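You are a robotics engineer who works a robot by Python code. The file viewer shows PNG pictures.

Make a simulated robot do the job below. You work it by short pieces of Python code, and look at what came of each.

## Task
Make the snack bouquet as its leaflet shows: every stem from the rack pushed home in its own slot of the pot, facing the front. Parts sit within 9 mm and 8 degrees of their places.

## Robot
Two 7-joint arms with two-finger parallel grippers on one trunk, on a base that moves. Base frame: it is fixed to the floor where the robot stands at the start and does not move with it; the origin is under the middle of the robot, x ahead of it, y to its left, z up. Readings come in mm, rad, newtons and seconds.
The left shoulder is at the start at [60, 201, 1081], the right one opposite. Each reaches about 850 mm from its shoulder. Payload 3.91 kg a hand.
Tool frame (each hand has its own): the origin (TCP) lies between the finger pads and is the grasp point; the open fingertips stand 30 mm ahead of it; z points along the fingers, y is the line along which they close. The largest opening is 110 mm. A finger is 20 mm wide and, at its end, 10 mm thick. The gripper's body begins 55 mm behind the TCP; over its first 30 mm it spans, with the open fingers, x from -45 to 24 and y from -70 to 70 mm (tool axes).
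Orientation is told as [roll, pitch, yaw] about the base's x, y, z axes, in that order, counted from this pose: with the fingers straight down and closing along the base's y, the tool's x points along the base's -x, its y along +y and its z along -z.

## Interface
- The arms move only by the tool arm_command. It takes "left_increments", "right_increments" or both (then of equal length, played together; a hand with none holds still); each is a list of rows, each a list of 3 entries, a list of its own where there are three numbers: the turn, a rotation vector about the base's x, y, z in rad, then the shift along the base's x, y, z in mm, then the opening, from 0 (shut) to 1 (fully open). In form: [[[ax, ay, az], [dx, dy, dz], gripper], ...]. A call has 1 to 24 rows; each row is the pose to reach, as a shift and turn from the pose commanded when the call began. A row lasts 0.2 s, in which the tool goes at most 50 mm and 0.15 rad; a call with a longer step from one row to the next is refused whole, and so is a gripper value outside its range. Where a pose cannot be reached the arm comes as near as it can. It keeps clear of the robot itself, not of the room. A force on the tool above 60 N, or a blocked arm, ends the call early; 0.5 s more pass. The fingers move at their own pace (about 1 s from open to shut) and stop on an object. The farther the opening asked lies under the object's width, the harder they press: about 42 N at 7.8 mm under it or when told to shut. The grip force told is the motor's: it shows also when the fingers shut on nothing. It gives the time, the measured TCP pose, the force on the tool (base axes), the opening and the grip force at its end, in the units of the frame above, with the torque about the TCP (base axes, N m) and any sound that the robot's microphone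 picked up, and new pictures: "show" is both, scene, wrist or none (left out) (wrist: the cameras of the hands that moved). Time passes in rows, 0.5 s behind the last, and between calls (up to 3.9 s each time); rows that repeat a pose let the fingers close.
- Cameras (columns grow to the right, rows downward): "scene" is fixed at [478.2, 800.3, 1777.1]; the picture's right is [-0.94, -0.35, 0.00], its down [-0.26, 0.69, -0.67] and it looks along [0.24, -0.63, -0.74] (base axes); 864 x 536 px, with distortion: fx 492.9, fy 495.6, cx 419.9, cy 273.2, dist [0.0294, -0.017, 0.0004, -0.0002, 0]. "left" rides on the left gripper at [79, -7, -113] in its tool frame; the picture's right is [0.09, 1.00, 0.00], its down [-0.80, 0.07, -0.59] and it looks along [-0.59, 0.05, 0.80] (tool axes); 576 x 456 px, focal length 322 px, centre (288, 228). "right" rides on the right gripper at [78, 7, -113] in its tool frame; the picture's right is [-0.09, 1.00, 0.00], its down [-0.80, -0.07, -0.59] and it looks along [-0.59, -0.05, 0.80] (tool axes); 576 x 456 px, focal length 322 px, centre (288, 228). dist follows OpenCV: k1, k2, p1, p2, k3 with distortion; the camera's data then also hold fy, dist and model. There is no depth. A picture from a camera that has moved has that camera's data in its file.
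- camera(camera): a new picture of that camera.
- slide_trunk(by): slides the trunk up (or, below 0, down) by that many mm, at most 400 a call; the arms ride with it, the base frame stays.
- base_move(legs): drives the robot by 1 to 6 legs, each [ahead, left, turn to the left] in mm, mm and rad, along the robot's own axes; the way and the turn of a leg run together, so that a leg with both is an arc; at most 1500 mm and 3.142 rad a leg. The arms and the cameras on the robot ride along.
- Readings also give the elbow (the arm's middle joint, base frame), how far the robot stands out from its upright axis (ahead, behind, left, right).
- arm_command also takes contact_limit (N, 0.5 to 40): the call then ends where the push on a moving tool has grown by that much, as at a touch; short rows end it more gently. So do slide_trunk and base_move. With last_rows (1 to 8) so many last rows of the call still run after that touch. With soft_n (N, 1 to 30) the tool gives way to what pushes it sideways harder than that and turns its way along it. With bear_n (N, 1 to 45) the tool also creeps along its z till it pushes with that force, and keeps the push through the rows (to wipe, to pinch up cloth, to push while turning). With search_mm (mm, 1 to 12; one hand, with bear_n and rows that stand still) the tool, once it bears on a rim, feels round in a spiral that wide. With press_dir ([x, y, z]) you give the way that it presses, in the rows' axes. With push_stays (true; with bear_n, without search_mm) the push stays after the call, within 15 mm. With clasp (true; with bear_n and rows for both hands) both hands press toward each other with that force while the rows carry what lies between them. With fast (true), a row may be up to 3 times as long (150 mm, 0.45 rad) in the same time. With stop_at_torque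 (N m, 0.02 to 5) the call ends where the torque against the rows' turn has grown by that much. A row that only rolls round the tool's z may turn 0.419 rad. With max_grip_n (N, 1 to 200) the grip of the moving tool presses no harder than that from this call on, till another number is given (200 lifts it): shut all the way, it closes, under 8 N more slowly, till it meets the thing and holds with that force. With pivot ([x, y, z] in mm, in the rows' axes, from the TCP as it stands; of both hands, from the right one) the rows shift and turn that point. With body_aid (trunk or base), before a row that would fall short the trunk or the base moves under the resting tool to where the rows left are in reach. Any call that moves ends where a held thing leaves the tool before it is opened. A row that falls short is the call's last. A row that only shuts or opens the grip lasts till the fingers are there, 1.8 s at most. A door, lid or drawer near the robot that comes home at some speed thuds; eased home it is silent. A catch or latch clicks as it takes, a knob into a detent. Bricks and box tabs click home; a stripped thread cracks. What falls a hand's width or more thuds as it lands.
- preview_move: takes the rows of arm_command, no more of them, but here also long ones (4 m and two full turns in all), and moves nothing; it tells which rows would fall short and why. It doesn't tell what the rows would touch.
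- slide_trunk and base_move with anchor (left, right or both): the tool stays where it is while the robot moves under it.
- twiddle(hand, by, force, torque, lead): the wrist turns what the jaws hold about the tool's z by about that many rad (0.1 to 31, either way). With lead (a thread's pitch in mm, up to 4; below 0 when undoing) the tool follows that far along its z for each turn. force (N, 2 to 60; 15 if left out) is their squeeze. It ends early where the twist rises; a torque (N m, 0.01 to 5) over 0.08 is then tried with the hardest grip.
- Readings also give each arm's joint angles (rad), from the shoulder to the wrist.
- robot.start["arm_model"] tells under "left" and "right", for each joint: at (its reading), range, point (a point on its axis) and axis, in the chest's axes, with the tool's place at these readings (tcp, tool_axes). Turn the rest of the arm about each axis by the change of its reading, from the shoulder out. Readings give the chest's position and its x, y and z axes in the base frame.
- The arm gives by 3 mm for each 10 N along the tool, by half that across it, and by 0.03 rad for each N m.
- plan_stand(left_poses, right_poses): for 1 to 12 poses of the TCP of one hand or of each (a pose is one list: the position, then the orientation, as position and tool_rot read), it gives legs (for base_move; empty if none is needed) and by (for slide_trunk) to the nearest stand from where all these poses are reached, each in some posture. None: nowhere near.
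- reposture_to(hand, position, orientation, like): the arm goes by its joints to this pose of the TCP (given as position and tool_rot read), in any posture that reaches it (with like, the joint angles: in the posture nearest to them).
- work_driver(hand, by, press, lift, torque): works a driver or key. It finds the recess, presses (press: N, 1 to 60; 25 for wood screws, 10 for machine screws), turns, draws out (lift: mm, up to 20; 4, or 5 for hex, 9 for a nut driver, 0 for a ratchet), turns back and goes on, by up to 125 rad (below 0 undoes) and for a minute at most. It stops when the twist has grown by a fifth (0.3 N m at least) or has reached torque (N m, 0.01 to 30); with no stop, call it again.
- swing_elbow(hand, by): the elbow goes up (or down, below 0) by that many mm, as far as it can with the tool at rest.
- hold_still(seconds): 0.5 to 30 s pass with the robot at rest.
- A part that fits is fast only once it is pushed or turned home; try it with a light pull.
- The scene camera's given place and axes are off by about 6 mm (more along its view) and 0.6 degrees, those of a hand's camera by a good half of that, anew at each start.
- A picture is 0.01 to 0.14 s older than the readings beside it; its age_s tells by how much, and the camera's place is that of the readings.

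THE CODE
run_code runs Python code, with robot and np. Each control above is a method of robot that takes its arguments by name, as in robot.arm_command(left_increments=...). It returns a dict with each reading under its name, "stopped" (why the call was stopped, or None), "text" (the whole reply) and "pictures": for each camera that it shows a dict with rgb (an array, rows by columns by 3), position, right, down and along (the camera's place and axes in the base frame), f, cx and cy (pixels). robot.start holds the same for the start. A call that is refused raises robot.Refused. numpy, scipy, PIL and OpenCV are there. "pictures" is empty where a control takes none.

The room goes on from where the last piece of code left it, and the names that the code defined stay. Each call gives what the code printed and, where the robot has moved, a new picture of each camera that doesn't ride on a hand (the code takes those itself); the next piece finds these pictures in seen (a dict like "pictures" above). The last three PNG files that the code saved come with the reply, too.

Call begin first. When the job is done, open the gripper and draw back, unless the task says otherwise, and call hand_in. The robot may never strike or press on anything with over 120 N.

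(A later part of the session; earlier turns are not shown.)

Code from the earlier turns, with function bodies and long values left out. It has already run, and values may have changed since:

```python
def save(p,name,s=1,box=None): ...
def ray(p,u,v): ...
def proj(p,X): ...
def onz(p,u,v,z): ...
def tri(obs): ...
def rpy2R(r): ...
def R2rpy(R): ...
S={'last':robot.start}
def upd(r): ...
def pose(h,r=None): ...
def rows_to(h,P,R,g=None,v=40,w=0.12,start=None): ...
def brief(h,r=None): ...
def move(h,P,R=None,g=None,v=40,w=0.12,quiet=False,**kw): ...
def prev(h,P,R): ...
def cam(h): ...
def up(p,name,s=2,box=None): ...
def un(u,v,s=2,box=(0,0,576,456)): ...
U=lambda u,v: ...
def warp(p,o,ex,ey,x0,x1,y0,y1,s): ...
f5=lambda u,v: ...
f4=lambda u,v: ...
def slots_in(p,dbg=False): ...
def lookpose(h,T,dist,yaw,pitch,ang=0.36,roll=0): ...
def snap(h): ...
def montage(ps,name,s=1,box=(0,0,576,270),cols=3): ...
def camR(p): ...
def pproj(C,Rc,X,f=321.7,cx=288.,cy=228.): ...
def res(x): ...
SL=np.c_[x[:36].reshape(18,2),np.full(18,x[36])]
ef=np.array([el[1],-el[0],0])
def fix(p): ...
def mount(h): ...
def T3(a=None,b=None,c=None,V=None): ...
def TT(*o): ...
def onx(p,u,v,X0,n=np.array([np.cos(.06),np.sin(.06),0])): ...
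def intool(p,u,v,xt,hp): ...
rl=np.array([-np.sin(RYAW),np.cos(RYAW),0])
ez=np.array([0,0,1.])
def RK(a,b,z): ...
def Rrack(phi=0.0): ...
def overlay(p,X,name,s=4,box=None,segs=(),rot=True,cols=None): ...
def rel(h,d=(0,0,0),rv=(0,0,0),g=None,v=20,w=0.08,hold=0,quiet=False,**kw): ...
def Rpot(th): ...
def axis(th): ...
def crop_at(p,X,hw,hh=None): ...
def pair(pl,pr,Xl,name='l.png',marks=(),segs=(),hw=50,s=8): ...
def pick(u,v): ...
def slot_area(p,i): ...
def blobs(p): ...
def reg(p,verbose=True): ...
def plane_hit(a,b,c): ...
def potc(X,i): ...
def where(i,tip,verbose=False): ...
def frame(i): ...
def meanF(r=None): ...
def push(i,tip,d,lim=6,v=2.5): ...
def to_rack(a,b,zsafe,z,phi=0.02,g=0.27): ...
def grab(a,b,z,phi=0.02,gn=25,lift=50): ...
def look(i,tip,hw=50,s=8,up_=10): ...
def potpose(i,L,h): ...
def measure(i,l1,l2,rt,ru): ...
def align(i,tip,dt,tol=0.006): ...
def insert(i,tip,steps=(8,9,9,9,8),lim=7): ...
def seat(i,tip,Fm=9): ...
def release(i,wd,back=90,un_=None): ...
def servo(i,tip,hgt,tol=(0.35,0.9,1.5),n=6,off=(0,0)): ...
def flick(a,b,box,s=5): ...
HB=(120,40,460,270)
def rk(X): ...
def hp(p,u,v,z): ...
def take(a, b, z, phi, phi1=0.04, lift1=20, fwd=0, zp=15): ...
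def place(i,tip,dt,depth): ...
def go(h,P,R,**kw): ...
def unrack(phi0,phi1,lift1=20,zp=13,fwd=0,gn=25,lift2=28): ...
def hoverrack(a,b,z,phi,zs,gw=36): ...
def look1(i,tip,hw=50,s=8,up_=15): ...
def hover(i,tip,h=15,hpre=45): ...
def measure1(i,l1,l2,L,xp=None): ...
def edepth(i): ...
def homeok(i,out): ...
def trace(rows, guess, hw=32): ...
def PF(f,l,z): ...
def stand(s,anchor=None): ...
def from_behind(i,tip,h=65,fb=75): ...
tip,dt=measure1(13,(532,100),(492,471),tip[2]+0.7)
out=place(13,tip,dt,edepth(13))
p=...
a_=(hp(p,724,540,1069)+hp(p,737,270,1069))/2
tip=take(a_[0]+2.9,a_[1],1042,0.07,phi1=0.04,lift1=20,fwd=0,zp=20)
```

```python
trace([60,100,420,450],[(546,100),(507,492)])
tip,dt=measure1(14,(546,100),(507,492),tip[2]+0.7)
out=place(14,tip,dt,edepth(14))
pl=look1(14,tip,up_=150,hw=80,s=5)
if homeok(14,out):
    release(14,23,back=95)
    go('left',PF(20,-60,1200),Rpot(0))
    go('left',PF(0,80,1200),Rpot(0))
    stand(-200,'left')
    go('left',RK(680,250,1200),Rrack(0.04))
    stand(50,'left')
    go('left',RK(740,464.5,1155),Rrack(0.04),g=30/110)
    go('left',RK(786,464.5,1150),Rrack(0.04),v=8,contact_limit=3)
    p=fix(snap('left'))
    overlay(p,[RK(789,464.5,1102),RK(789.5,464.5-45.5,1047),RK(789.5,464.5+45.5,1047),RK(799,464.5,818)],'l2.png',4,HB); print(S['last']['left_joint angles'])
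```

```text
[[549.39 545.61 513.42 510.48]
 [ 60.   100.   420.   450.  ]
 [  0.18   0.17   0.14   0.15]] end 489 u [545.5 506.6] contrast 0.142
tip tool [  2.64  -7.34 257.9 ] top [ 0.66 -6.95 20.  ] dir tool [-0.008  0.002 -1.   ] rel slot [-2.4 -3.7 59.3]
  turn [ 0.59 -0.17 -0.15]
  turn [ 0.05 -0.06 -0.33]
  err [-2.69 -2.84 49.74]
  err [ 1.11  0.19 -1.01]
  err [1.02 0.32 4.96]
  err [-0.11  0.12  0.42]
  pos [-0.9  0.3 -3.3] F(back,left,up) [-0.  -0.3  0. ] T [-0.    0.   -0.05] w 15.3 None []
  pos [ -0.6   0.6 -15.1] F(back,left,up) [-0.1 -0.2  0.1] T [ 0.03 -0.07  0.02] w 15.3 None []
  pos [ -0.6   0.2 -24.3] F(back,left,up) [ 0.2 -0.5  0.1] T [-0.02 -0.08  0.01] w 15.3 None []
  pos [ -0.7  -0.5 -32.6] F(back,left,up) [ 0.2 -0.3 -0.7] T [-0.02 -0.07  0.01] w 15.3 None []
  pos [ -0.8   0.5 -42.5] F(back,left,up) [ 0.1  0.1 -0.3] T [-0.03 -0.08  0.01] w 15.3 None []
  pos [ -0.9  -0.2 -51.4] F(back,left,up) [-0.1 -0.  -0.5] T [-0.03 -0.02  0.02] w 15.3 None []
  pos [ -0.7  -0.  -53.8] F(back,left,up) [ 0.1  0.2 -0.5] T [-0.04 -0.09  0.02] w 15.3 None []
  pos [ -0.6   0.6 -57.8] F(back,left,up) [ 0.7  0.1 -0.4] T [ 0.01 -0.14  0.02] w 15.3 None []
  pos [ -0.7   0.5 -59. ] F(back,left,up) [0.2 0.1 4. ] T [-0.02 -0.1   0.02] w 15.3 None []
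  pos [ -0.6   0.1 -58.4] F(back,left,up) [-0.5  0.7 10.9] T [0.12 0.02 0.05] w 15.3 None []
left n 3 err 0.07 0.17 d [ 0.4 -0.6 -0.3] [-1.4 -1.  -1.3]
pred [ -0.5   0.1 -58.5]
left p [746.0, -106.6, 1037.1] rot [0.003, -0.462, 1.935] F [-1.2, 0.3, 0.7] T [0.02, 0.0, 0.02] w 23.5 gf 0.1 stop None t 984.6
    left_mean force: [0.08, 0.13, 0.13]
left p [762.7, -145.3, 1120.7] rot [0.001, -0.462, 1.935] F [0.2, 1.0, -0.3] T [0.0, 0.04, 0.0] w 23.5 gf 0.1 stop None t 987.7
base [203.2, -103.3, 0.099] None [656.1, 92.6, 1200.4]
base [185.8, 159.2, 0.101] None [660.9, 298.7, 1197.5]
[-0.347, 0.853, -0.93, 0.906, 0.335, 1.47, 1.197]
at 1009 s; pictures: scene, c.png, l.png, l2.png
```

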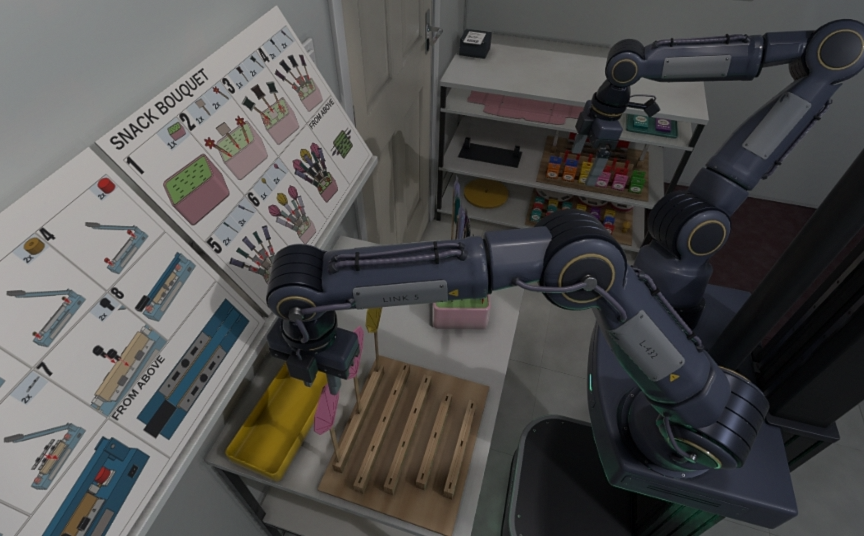

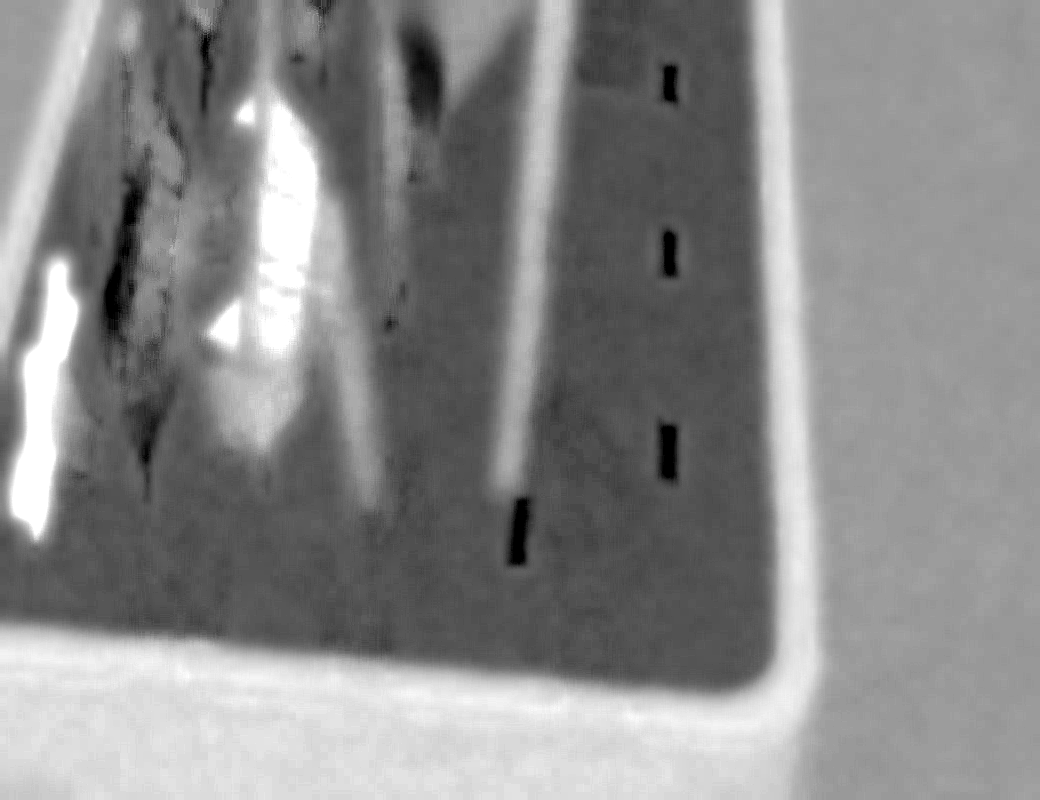

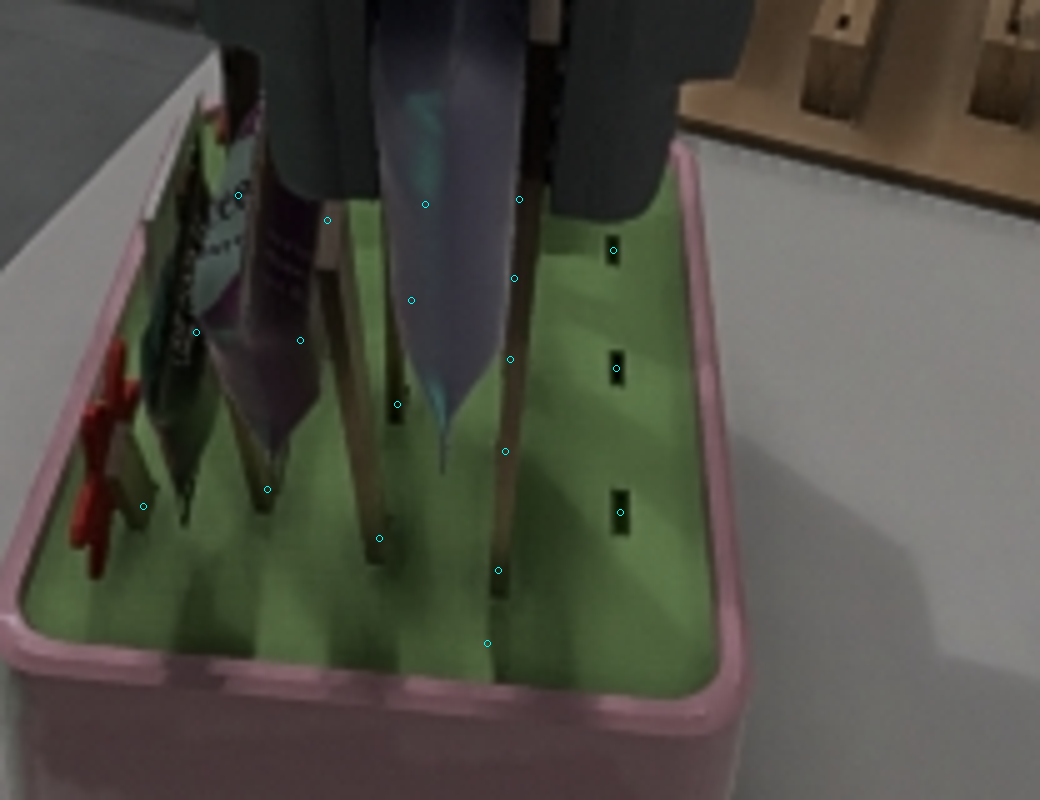

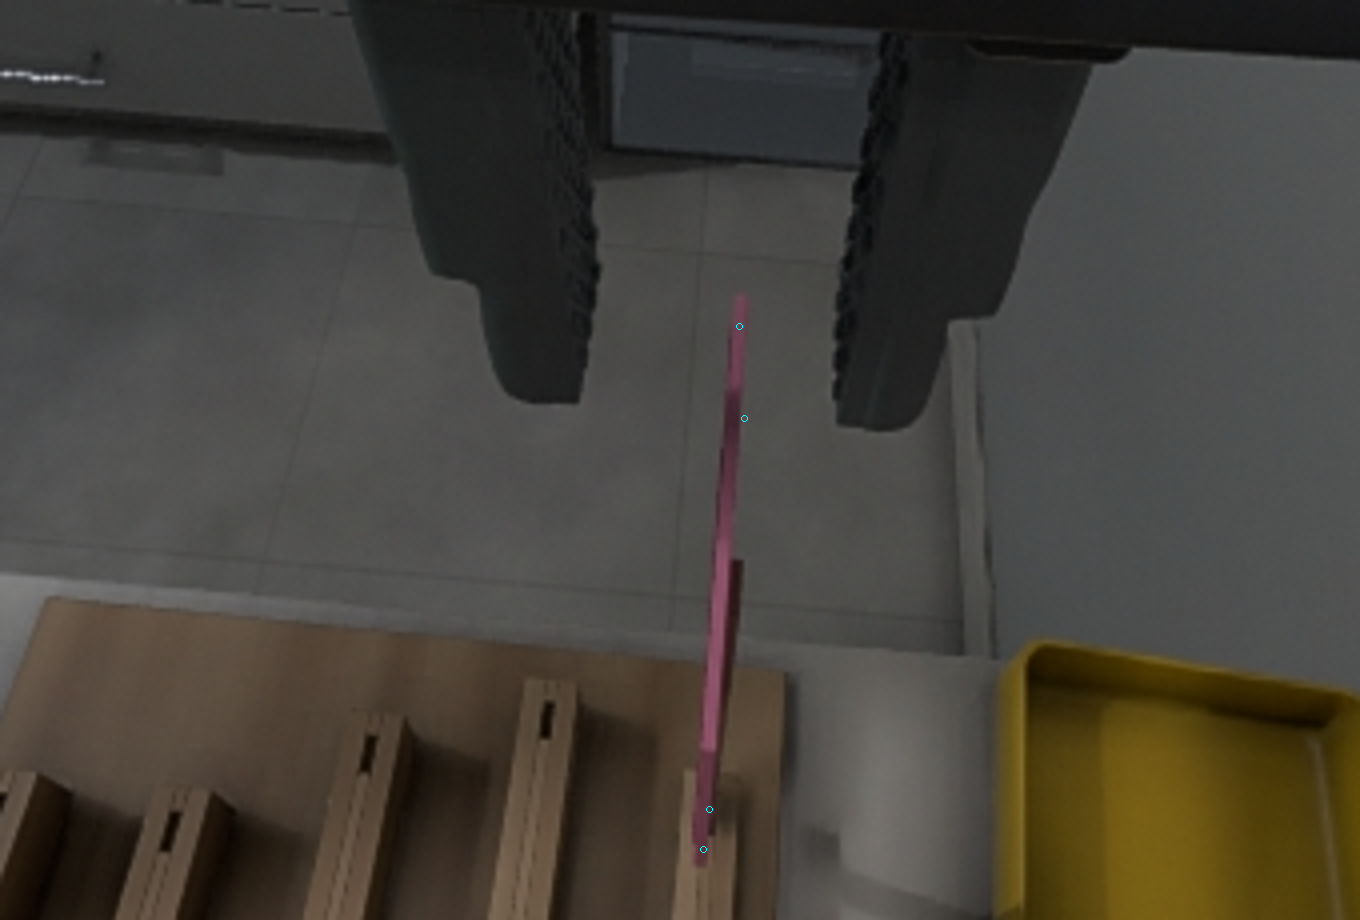

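```python
o,w=ray(p,*un(737,560,4,HB)); print('stick top',rk(o+w*((470.5-o@rl)/(w@rl))))
print(hp(p,733,400,1102),hp(p,741,295,1074),hp(p,709,748,1074),hp(p,701,862,1047))
a_=(hp(p,741,295,1074)+hp(p,709,748,1074))/2; print(a_)
tip=take(a_[0],465,1092,0.035,phi1=0.035,lift1=20,fwd=0,zp=18)
tip[1]=-3
go('left',RK(740,465,1145),Rrack(0.02),v=15)
go('left',RK(680,400,1200),Rrack(0.0))
go('left',PF(75,260,1240),Rpot(0))
stand(-100,'left')
from_behind(15,tip,h=65,fb=75)
pl=look1(15,tip,up_=30)
```

```text
stick top [ 792.713  470.5   1028.864]
[ 787.282  467.163 1102.   ] [ 788.429  500.968 1074.   ] [ 788.271  427.585 1074.   ] [ 789.214  417.233 1047.   ]
[ 788.35   464.276 1074.   ]
left p [757.2, 514.4, 1091.7] rot [-0.037, 0.001, 1.632] F [0.5, -0.3, -1.1] T [-0.03, 0.02, -0.04] w 30.3 gf 0.0 stop None t 1011.2
left p [757.8, 513.6, 1092.6] rot [-0.035, -0.003, 1.633] F [0.1, 0.3, -0.5] T [-0.06, -0.02, 0.01] w 1.4 gf 11.2 stop None t 1014.3
    left_mean force: [0.31, -0.18, 0.07]
left p [757.0, 513.8, 1112.5] rot [-0.034, -0.003, 1.633] F [-0.8, 0.2, -0.5] T [0.0, 0.05, 0.02] w 1.4 gf 10.9 stop None t 1015.6
    left_mean force: [0.04, 0.0, 0.09]
left p [756.5, 513.9, 1112.7] rot [-0.037, -0.004, 1.633] F [-0.4, -0.7, 0.4] T [-0.04, 0.13, 0.01] w 1.4 gf 23.8 stop None t 1016.5
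    left_mean force: [-0.7, -0.08, 0.09]
left p [755.5, 513.4, 1141.8] rot [-0.043, -0.007, 1.632] F [0.3, -0.4, -0.5] T [0.04, 0.0, 0.0] w 1.4 gf 23.7 stop None t 1017.8
    left_mean force: [-0.08, 0.24, 0.02]
base [194.6, -3.2, 0.103] None [661.0, 290.7, 1240.8]
[-0.904, 0.534, -1.058, 1.429, 0.442, 1.351, 1.67]
left n 1 err 0.01 0.01 d [-0.  -0.3  0.1] [-2.1  0.1 -0.2]
pred [ 0.2  1.4 64.8]
at 1030 s; pictures: scene, l.png
```

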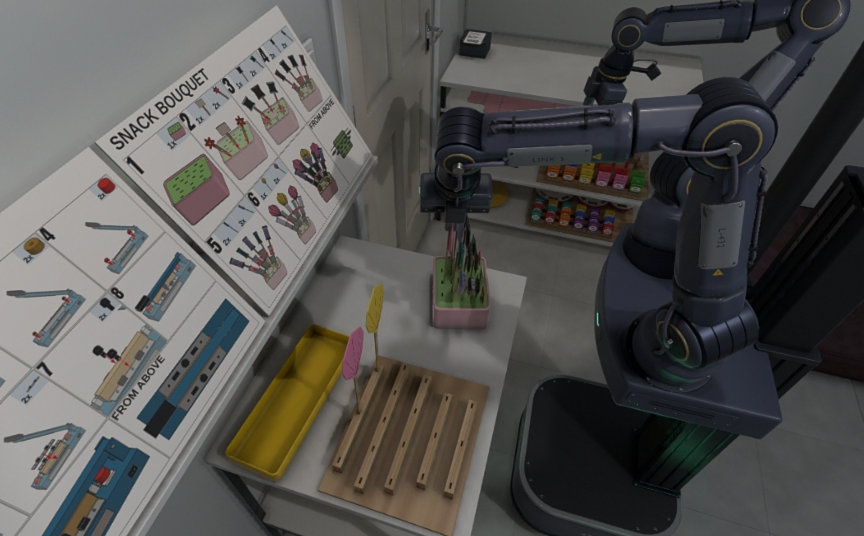

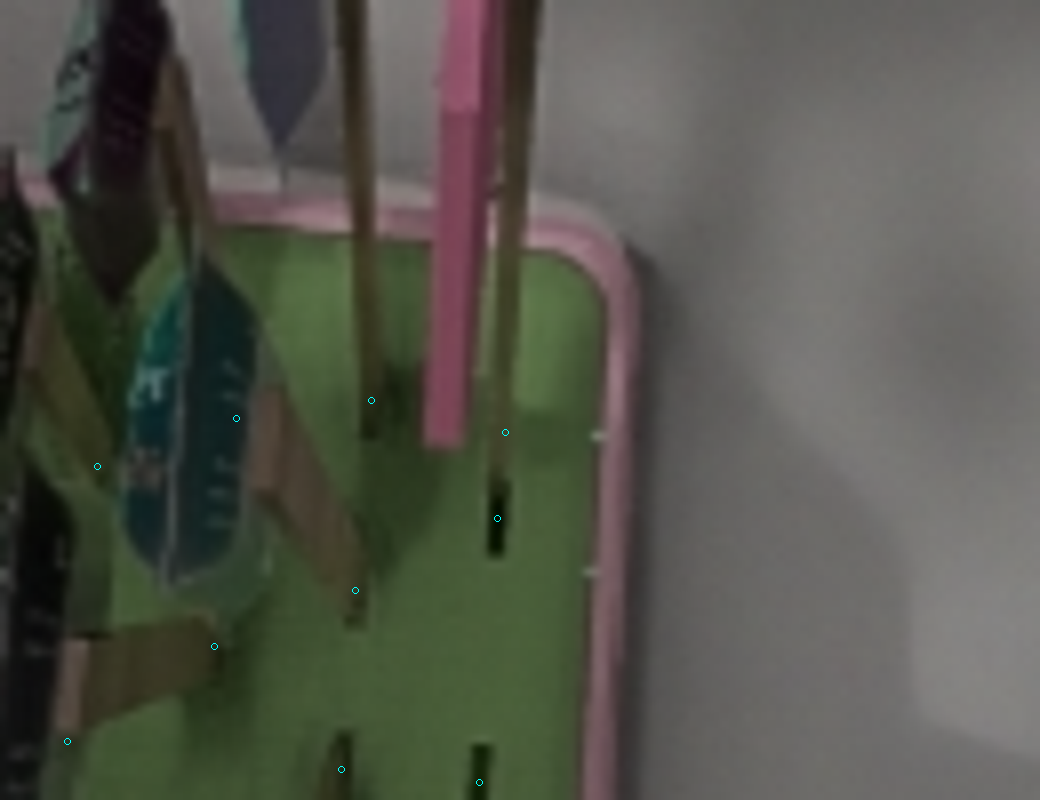

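```python
rel('left',ef*7,quiet=True)
pl=look1(15,tip,up_=0)
```

```text
left n 2 err 0.02 0.03 d [ 0.   0.1 -0.1] [ 0.5 -0.   0. ]
pred [ 6.7  1.6 62.8]
at 1031 s; pictures: scene, l.png
```

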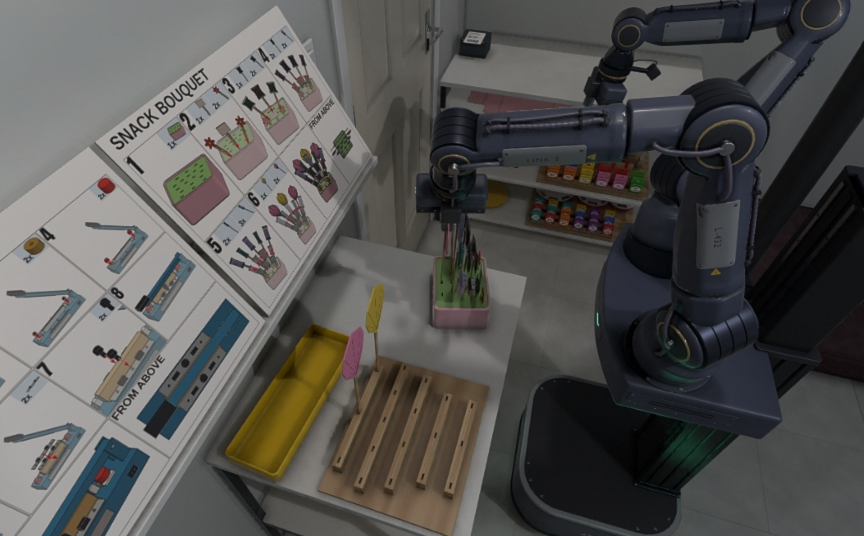

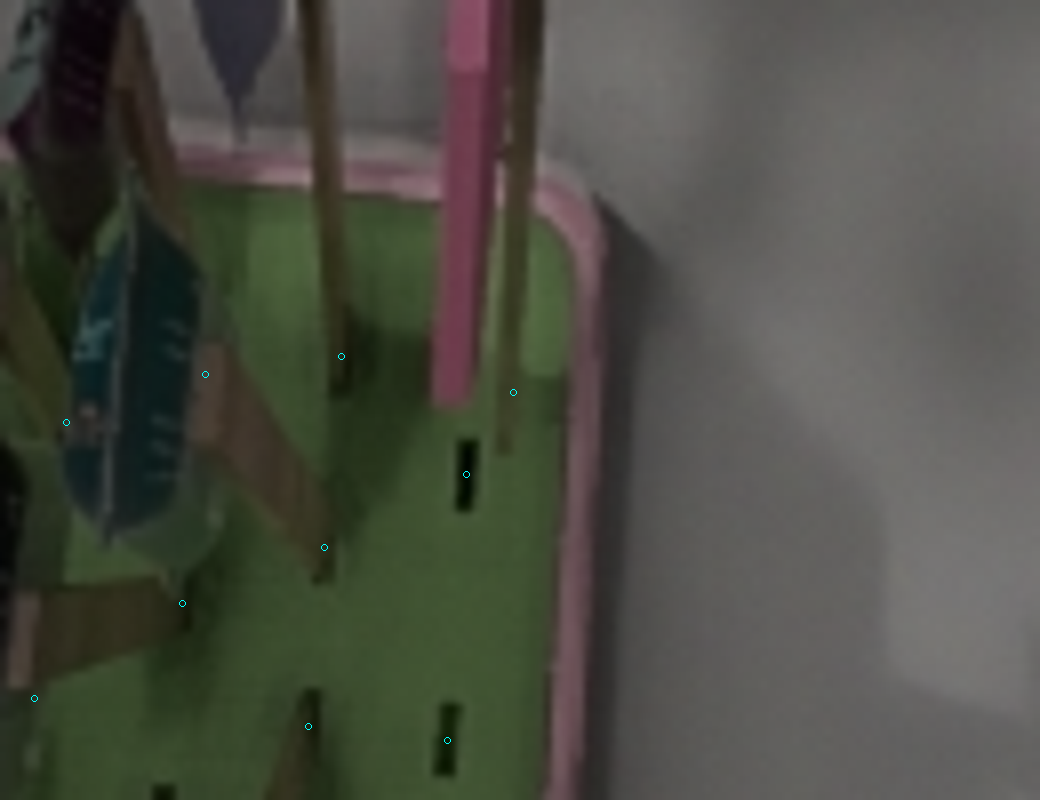

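```python
def toolpt(q,z):
    pl=S['pics'][0]; o,w=ray(*pick(*q)); o=pl['Rv'].T@(o-pl['tcpv']); w=pl['Rv'].T@w; return o+w*(z-o[2])/w[2]
L=tip[2]+0.7
c1=toolpt((451,406),L-(1047-785.3)); c2=toolpt((467,70),L-(1074-785.3)); print(c1,c2)
l1,l2=trace([280,320,360,400,430],[(523.5,100),(503,455)],hw=22)
tip,dt=measure1(15,(523.5,100),(503,455),L,xp=float(np.clip(c1[0]-45.5,-3,3)))
```

```text
[50.307  0.026 45.6  ] [39.284 -0.001 18.6  ]
[[516.55 513.26 509.86 508.5  505.77]
 [280.   320.   360.   400.   430.  ]
 [  0.04   0.03   0.05   0.05   0.06]] end 451 u [528.6 504.4] contrast 0.08
tip tool [  5.64  -2.12 307.3 ] top [ 3.   -2.56 20.  ] dir tool [-0.009 -0.002 -1.   ] rel slot [ 5.8 -4.1 62.1]
at 1031 s; pictures: c.png
```

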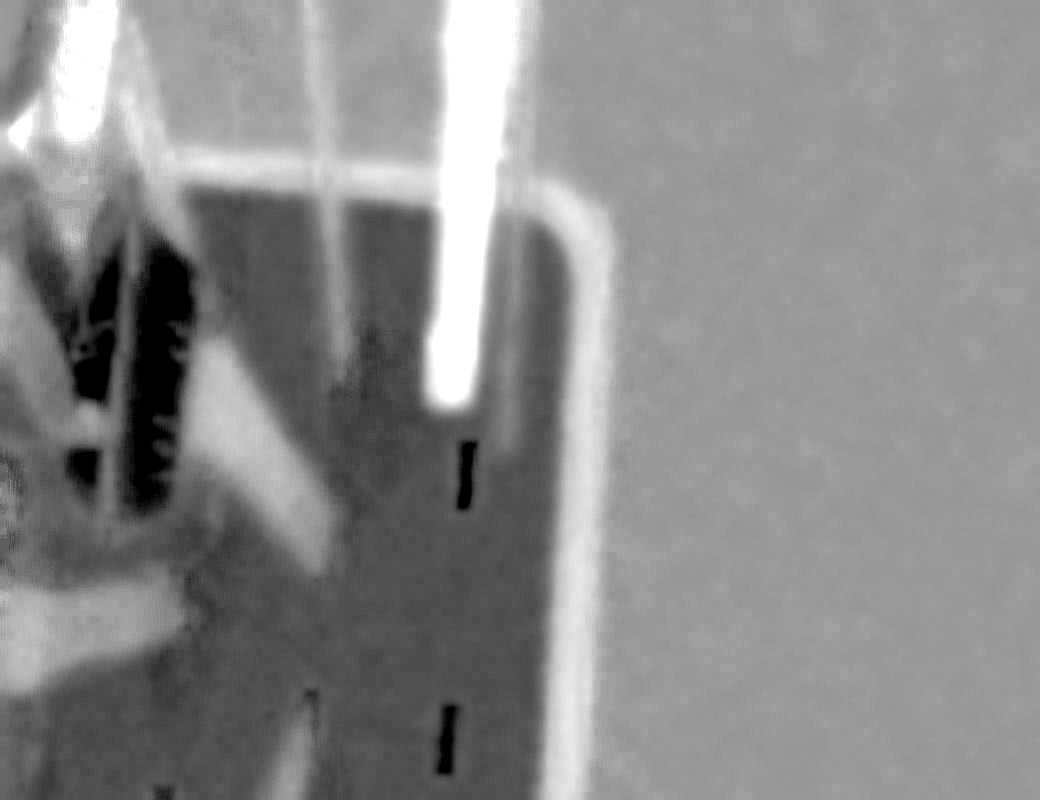

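```python
tip,dt=measure1(15,(524,100),(503.5,455),L,xp=3.0)
out=place(15,tip,dt,edepth(15))
pl=look1(15,tip,up_=150,hw=80,s=5)
def hoverleaf(b):
    go('left',RK(740,b,1160),Rrack(0.04),g=30/110)
    go('left',RK(786,b,1150),Rrack(0.04),v=8,contact_limit=3)
    p=fix(snap('left'))
    overlay(p,[RK(788,b,1102),RK(788.5,b-36.7,1074),RK(788.5,b+36.7,1074),RK(799,b,818)],'l2.png',4,HB); print(S['last']['left_joint angles'])
    return p
if homeok(15,out):
    release(15,13,back=75)
    go('left',RK(700,230,1200),Rrack(0.04))
    p=hoverleaf(251.5)
```

```text
tip tool [  5.64  -2.19 307.3 ] top [ 3.   -2.59 20.  ] dir tool [-0.009 -0.001 -1.   ] rel slot [ 5.9 -4.  62.1]
  turn [0.46 0.19 0.08]
  err [ 5.95 -4.03 53.19]
  err [ 0.61 -0.07  1.74]
  err [ 0.72 -0.19  7.91]
  err [-0.02 -0.47  0.93]
  pos [-1.  -0.3 -6.1] F(back,left,up) [ 0.1 -0.  -0.1] T [-0.04 -0.   -0.02] w 1.4 None []
  pos [ -0.7  -1.  -13.5] F(back,left,up) [-0.1  0.2 -0.1] T [-0.   -0.07  0.01] w 1.4 None []
  pos [ -0.4  -0.8 -21.9] F(back,left,up) [ 0.2 -0.2  0.2] T [0.03 0.04 0.01] w 1.4 None []
  pos [ -0.5  -0.9 -30.3] F(back,left,up) [ 0.  -0.2  0. ] T [ 0.02 -0.05  0.03] w 1.4 None []
  pos [ -0.4  -0.4 -38.4] F(back,left,up) [0.5 0.  0.1] T [-0.01 -0.05  0.02] w 1.4 None []
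  pos [ -0.3  -0.5 -47.5] F(back,left,up) [ 0.1 -0.1 -0.3] T [ 0.   -0.02 -0.02] w 1.4 None []
  pos [ -0.4  -0.8 -50.8] F(back,left,up) [-0.3  0.1  0.3] T [ 0.03 -0.02  0.03] w 1.4 None []
  pos [ -0.2  -0.7 -51.4] F(back,left,up) [0.3 0.2 4.6] T [0.04 0.06 0.01] w 1.4 None []
  pos [  0.2  -0.9 -51.9] F(back,left,up) [-0.3  0.2 11.1] T [-0.    0.05  0.  ] w 1.4 None []
left n 1 err 0.01 0.01 d [ 0.4 -0.5  0.1] [-2.8 -1.9  0.2]
pred [  0.2  -0.9 -51.9]
left p [678.8, 155.0, 1098.6] rot [-0.004, 0.326, 1.928] F [-0.2, -0.3, 0.1] T [0.0, 0.04, 0.02] w 13.4 gf 0.0 stop None t 1051.4
    left_mean force: [0.02, -0.2, 0.22]
left p [670.5, 176.7, 1168.9] rot [-0.004, 0.326, 1.928] F [-0.2, 0.0, -0.1] T [-0.01, -0.02, -0.02] w 13.4 gf 0.0 stop None t 1054.3
[-0.461, 0.871, -0.939, 0.948, 0.337, 1.449, 1.293]
at 1059 s; pictures: scene, l.png, l2.png
```

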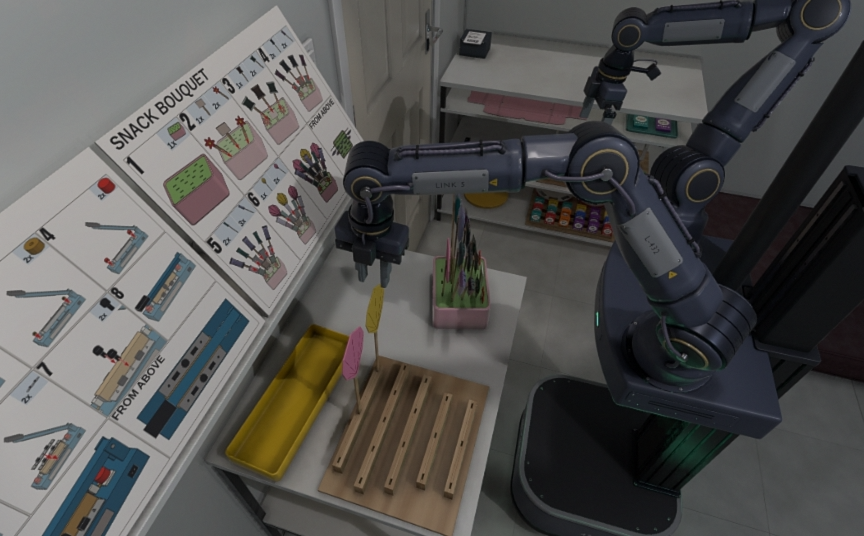

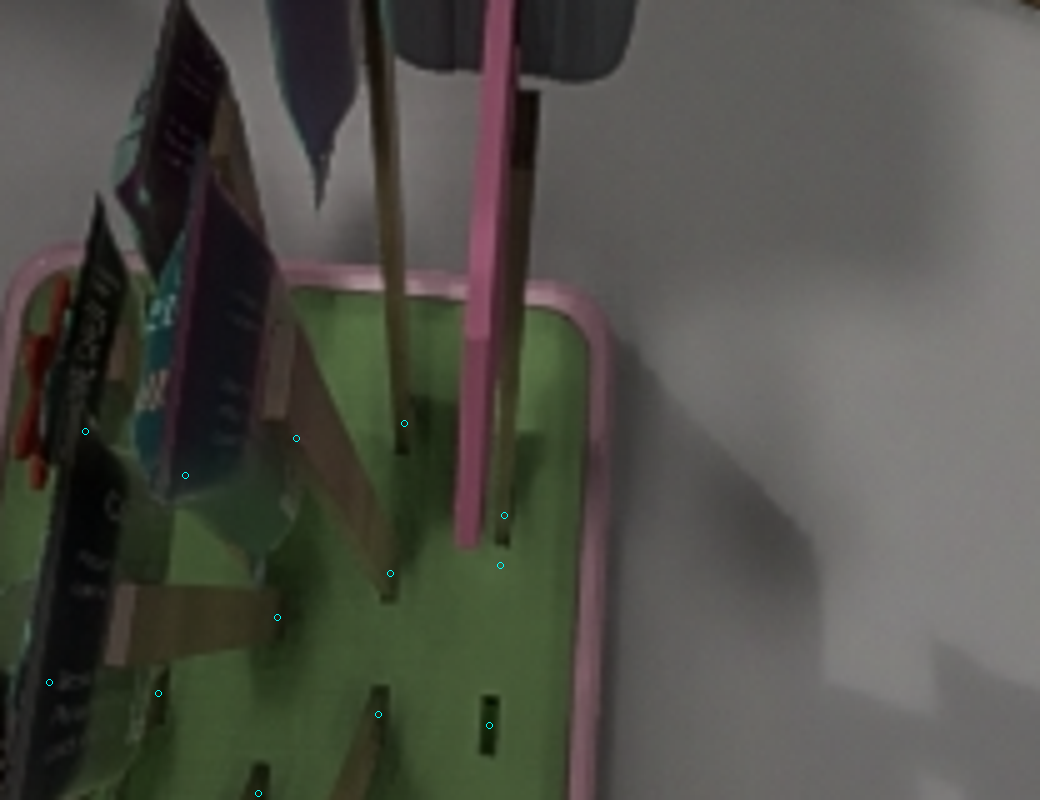

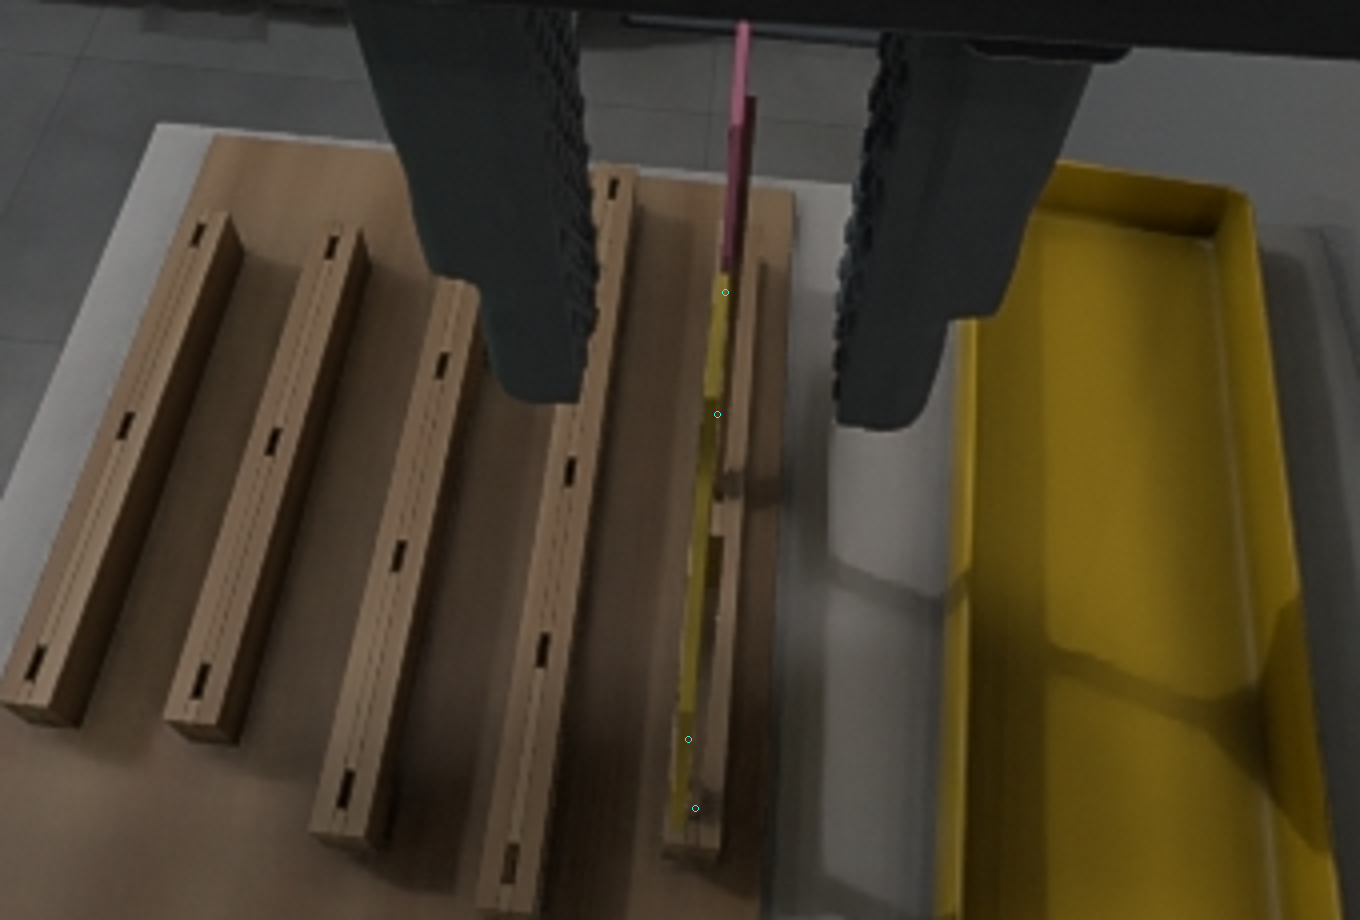

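```python
a_=(hp(p,722,275,1074)+hp(p,686,712,1074))/2; print(a_)
tip=take(a_[0],a_[1],1092,0.035,phi1=0.035,lift1=20,fwd=0,zp=18)
tip[1]=-2.5
go('left',RK(735,251,1145),Rrack(0.02),v=15)
go('left',RK(715,245,1235),Rrack(0.0))
go('left',PF(85,190,1235),Rpot(0))
stand(-280,'left')
go('left',PF(80,0,1232),Rpot(0))
R=Rpot(0); go('left',SL[16]+ez*62+ef*7-R@tip,R,v=10,contact_limit=3)
pl=look1(16,tip,up_=0)
```

```text
[ 787.707  255.051 1074.   ]
left p [769.7, 304.7, 1094.7] rot [-0.032, 0.0, 1.634] F [0.9, 0.3, -0.6] T [-0.01, -0.01, -0.01] w 30.3 gf 0.0 stop None t 1061.9
left p [769.9, 305.0, 1094.5] rot [-0.035, 0.003, 1.635] F [0.7, -0.3, 1.8] T [0.03, -0.06, -0.02] w 1.5 gf 11.0 stop None t 1065.3
    left_mean force: [0.3, 0.06, 0.89]
left p [770.5, 305.6, 1112.5] rot [-0.034, 0.004, 1.634] F [0.0, 0.1, 0.3] T [-0.03, -0.03, 0.01] w 1.5 gf 10.6 stop None t 1066.6
    left_mean force: [-0.07, -0.12, 0.04]
left p [770.4, 305.7, 1112.9] rot [-0.032, 0.004, 1.634] F [-0.7, 0.7, -0.3] T [-0.07, 0.0, -0.01] w 1.3 gf 23.0 stop None t 1067.5
    left_mean force: [0.09, -0.06, -0.44]
left p [770.1, 305.0, 1142.1] rot [-0.032, 0.002, 1.634] F [1.0, 0.2, -0.5] T [0.0, 0.01, -0.03] w 1.3 gf 23.9 stop None t 1068.8
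    left_mean force: [-0.16, 0.38, -0.15]
base [207.9, -178.3, 0.093] None [696.8, 227.0, 1233.5]
left n 2 err 0.08 0.16 d [-0.  -0.3  0.2] [-1.1  0.2  0.3]
pred [ 6.   0.3 61.2]
at 1080 s; pictures: scene, l.png
```

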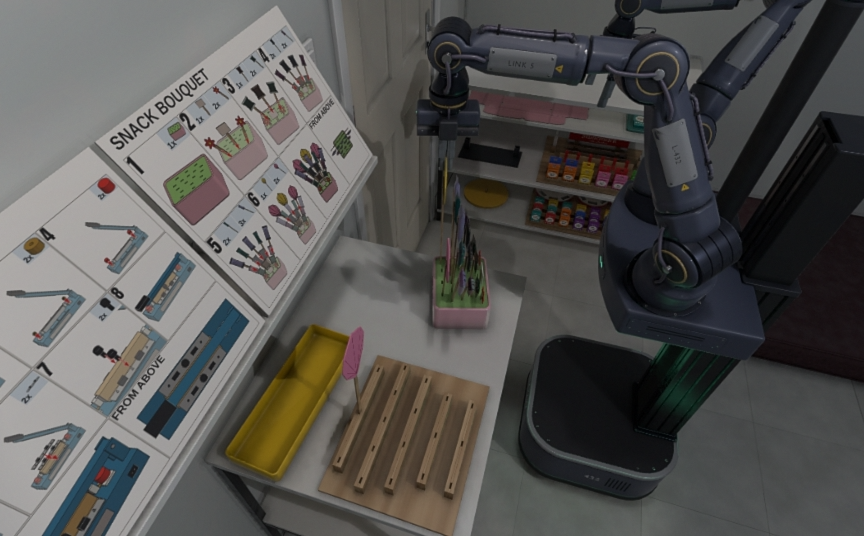

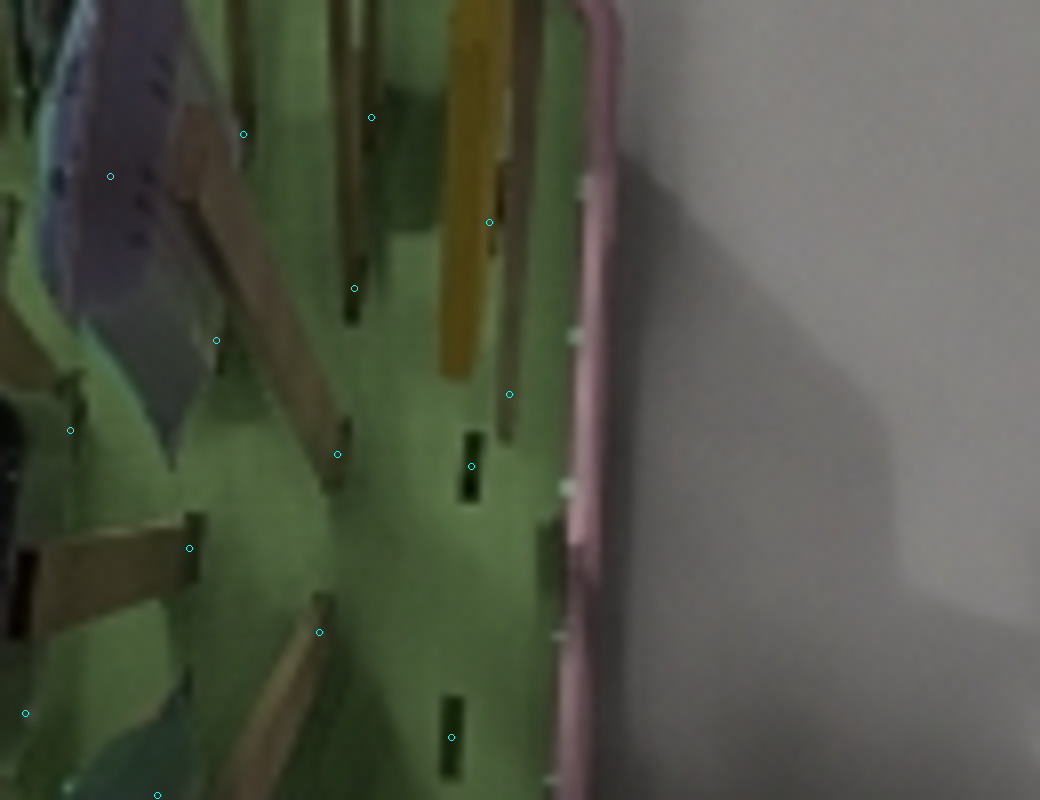

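```python
L=tip[2]-0.3
c1=toolpt((456,379),L-(1047-785.3)); print(c1)
l1,l2=trace([290,320,360,400],[(524.5,100),(505.5,443)],hw=22)
tip,dt=measure1(16,(524.5,100),(505.5,443),L,xp=float(np.clip(c1[0]-47,-3,3)))
out=place(16,tip,dt,edepth(16))
pl=look1(16,tip,up_=150,hw=80,s=5)
if homeok(16,out):
    release(16,13,back=80)
    go('left',PF(20,100,1215),Rpot(0))
    stand(-60,'left')
    go('left',RK(700,280,1200),Rrack(0.04))
    p=hoverleaf(359)
```

```text
[48.681 -0.114 46.5  ]
[[515.46 514.92 510.38 506.91]
 [290.   320.   360.   400.  ]
 [  0.06   0.05   0.08   0.06]] end 431 u [532.  504.6] contrast 0.065
tip tool [  3.86  -2.36 308.2 ] top [ 1.68 -2.52 20.  ] dir tool [-0.008 -0.001 -1.   ] rel slot [ 5.9 -3.5 61.5]
  turn [ 0.44 -0.2   0.24]
  err [ 5.87 -3.48 52.49]
  err [0.47 0.35 0.99]
  err [0.46 0.37 6.98]
  err [-0.62  0.81  0.88]
  err [0.12 0.54 1.18]
  pos [ 0.1 -0.8 -5. ] F(back,left,up) [ 0.3 -0.1 -0.2] T [0.   0.04 0.01] w 1.3 None []
  pos [ -0.3  -0.9 -15. ] F(back,left,up) [-0.2  0.1  0. ] T [ 0.    0.01 -0.04] w 1.3 None []
  pos [ -0.1  -0.9 -24.2] F(back,left,up) [ 0.1  0.1 -0.1] T [ 0.05 -0.05 -0.04] w 1.3 None []
  pos [  0.1  -1.  -32.3] F(back,left,up) [ 0.3 -0.1  0.2] T [ 0.02 -0.02 -0.02] w 1.3 None []
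  pos [  0.4  -0.6 -40.6] F(back,left,up) [0.  0.2 0.2] T [0.   0.   0.03] w 1.3 None []
  pos [ -0.4  -0.7 -43. ] F(back,left,up) [-0.2 -0.   0.1] T [ 0.02 -0.01  0.03] w 1.3 None []
  pos [  0.   -0.9 -43.7] F(back,left,up) [-0.  -0.   3.1] T [ 0.01  0.03 -0.01] w 1.3 None []
  pos [  0.9  -0.7 -44.3] F(back,left,up) [-0.6  0.3 10.8] T [ 0.09  0.06 -0.02] w 1.3 None []
left n 2 err 1.79 3.35 d [-0.2 -0.4  0.6] [-0.8  1.1  4.4]
pred [  0.4  -0.6 -43.7]
left p [724.4, 39.8, 1120.8] rot [0.002, -0.002, 1.928] F [-0.7, -0.1, -0.7] T [0.01, -0.02, -0.05] w 13.3 gf 0.0 stop None t 1099.6
    left_mean force: [0.28, -0.12, 0.05]
left p [724.2, 40.8, 1199.5] rot [-0.001, 0.002, 1.931] F [0.9, -1.1, 0.2] T [-0.01, 0.01, 0.03] w 13.3 gf 0.0 stop None t 1102.5
base [189.6, 39.5, 0.094] None [665.8, 123.2, 1214.6]
[-0.297, 0.831, -0.864, 0.885, 0.283, 1.464, 1.203]
at 1114 s; pictures: scene, c.png, l.png, l2.png
```

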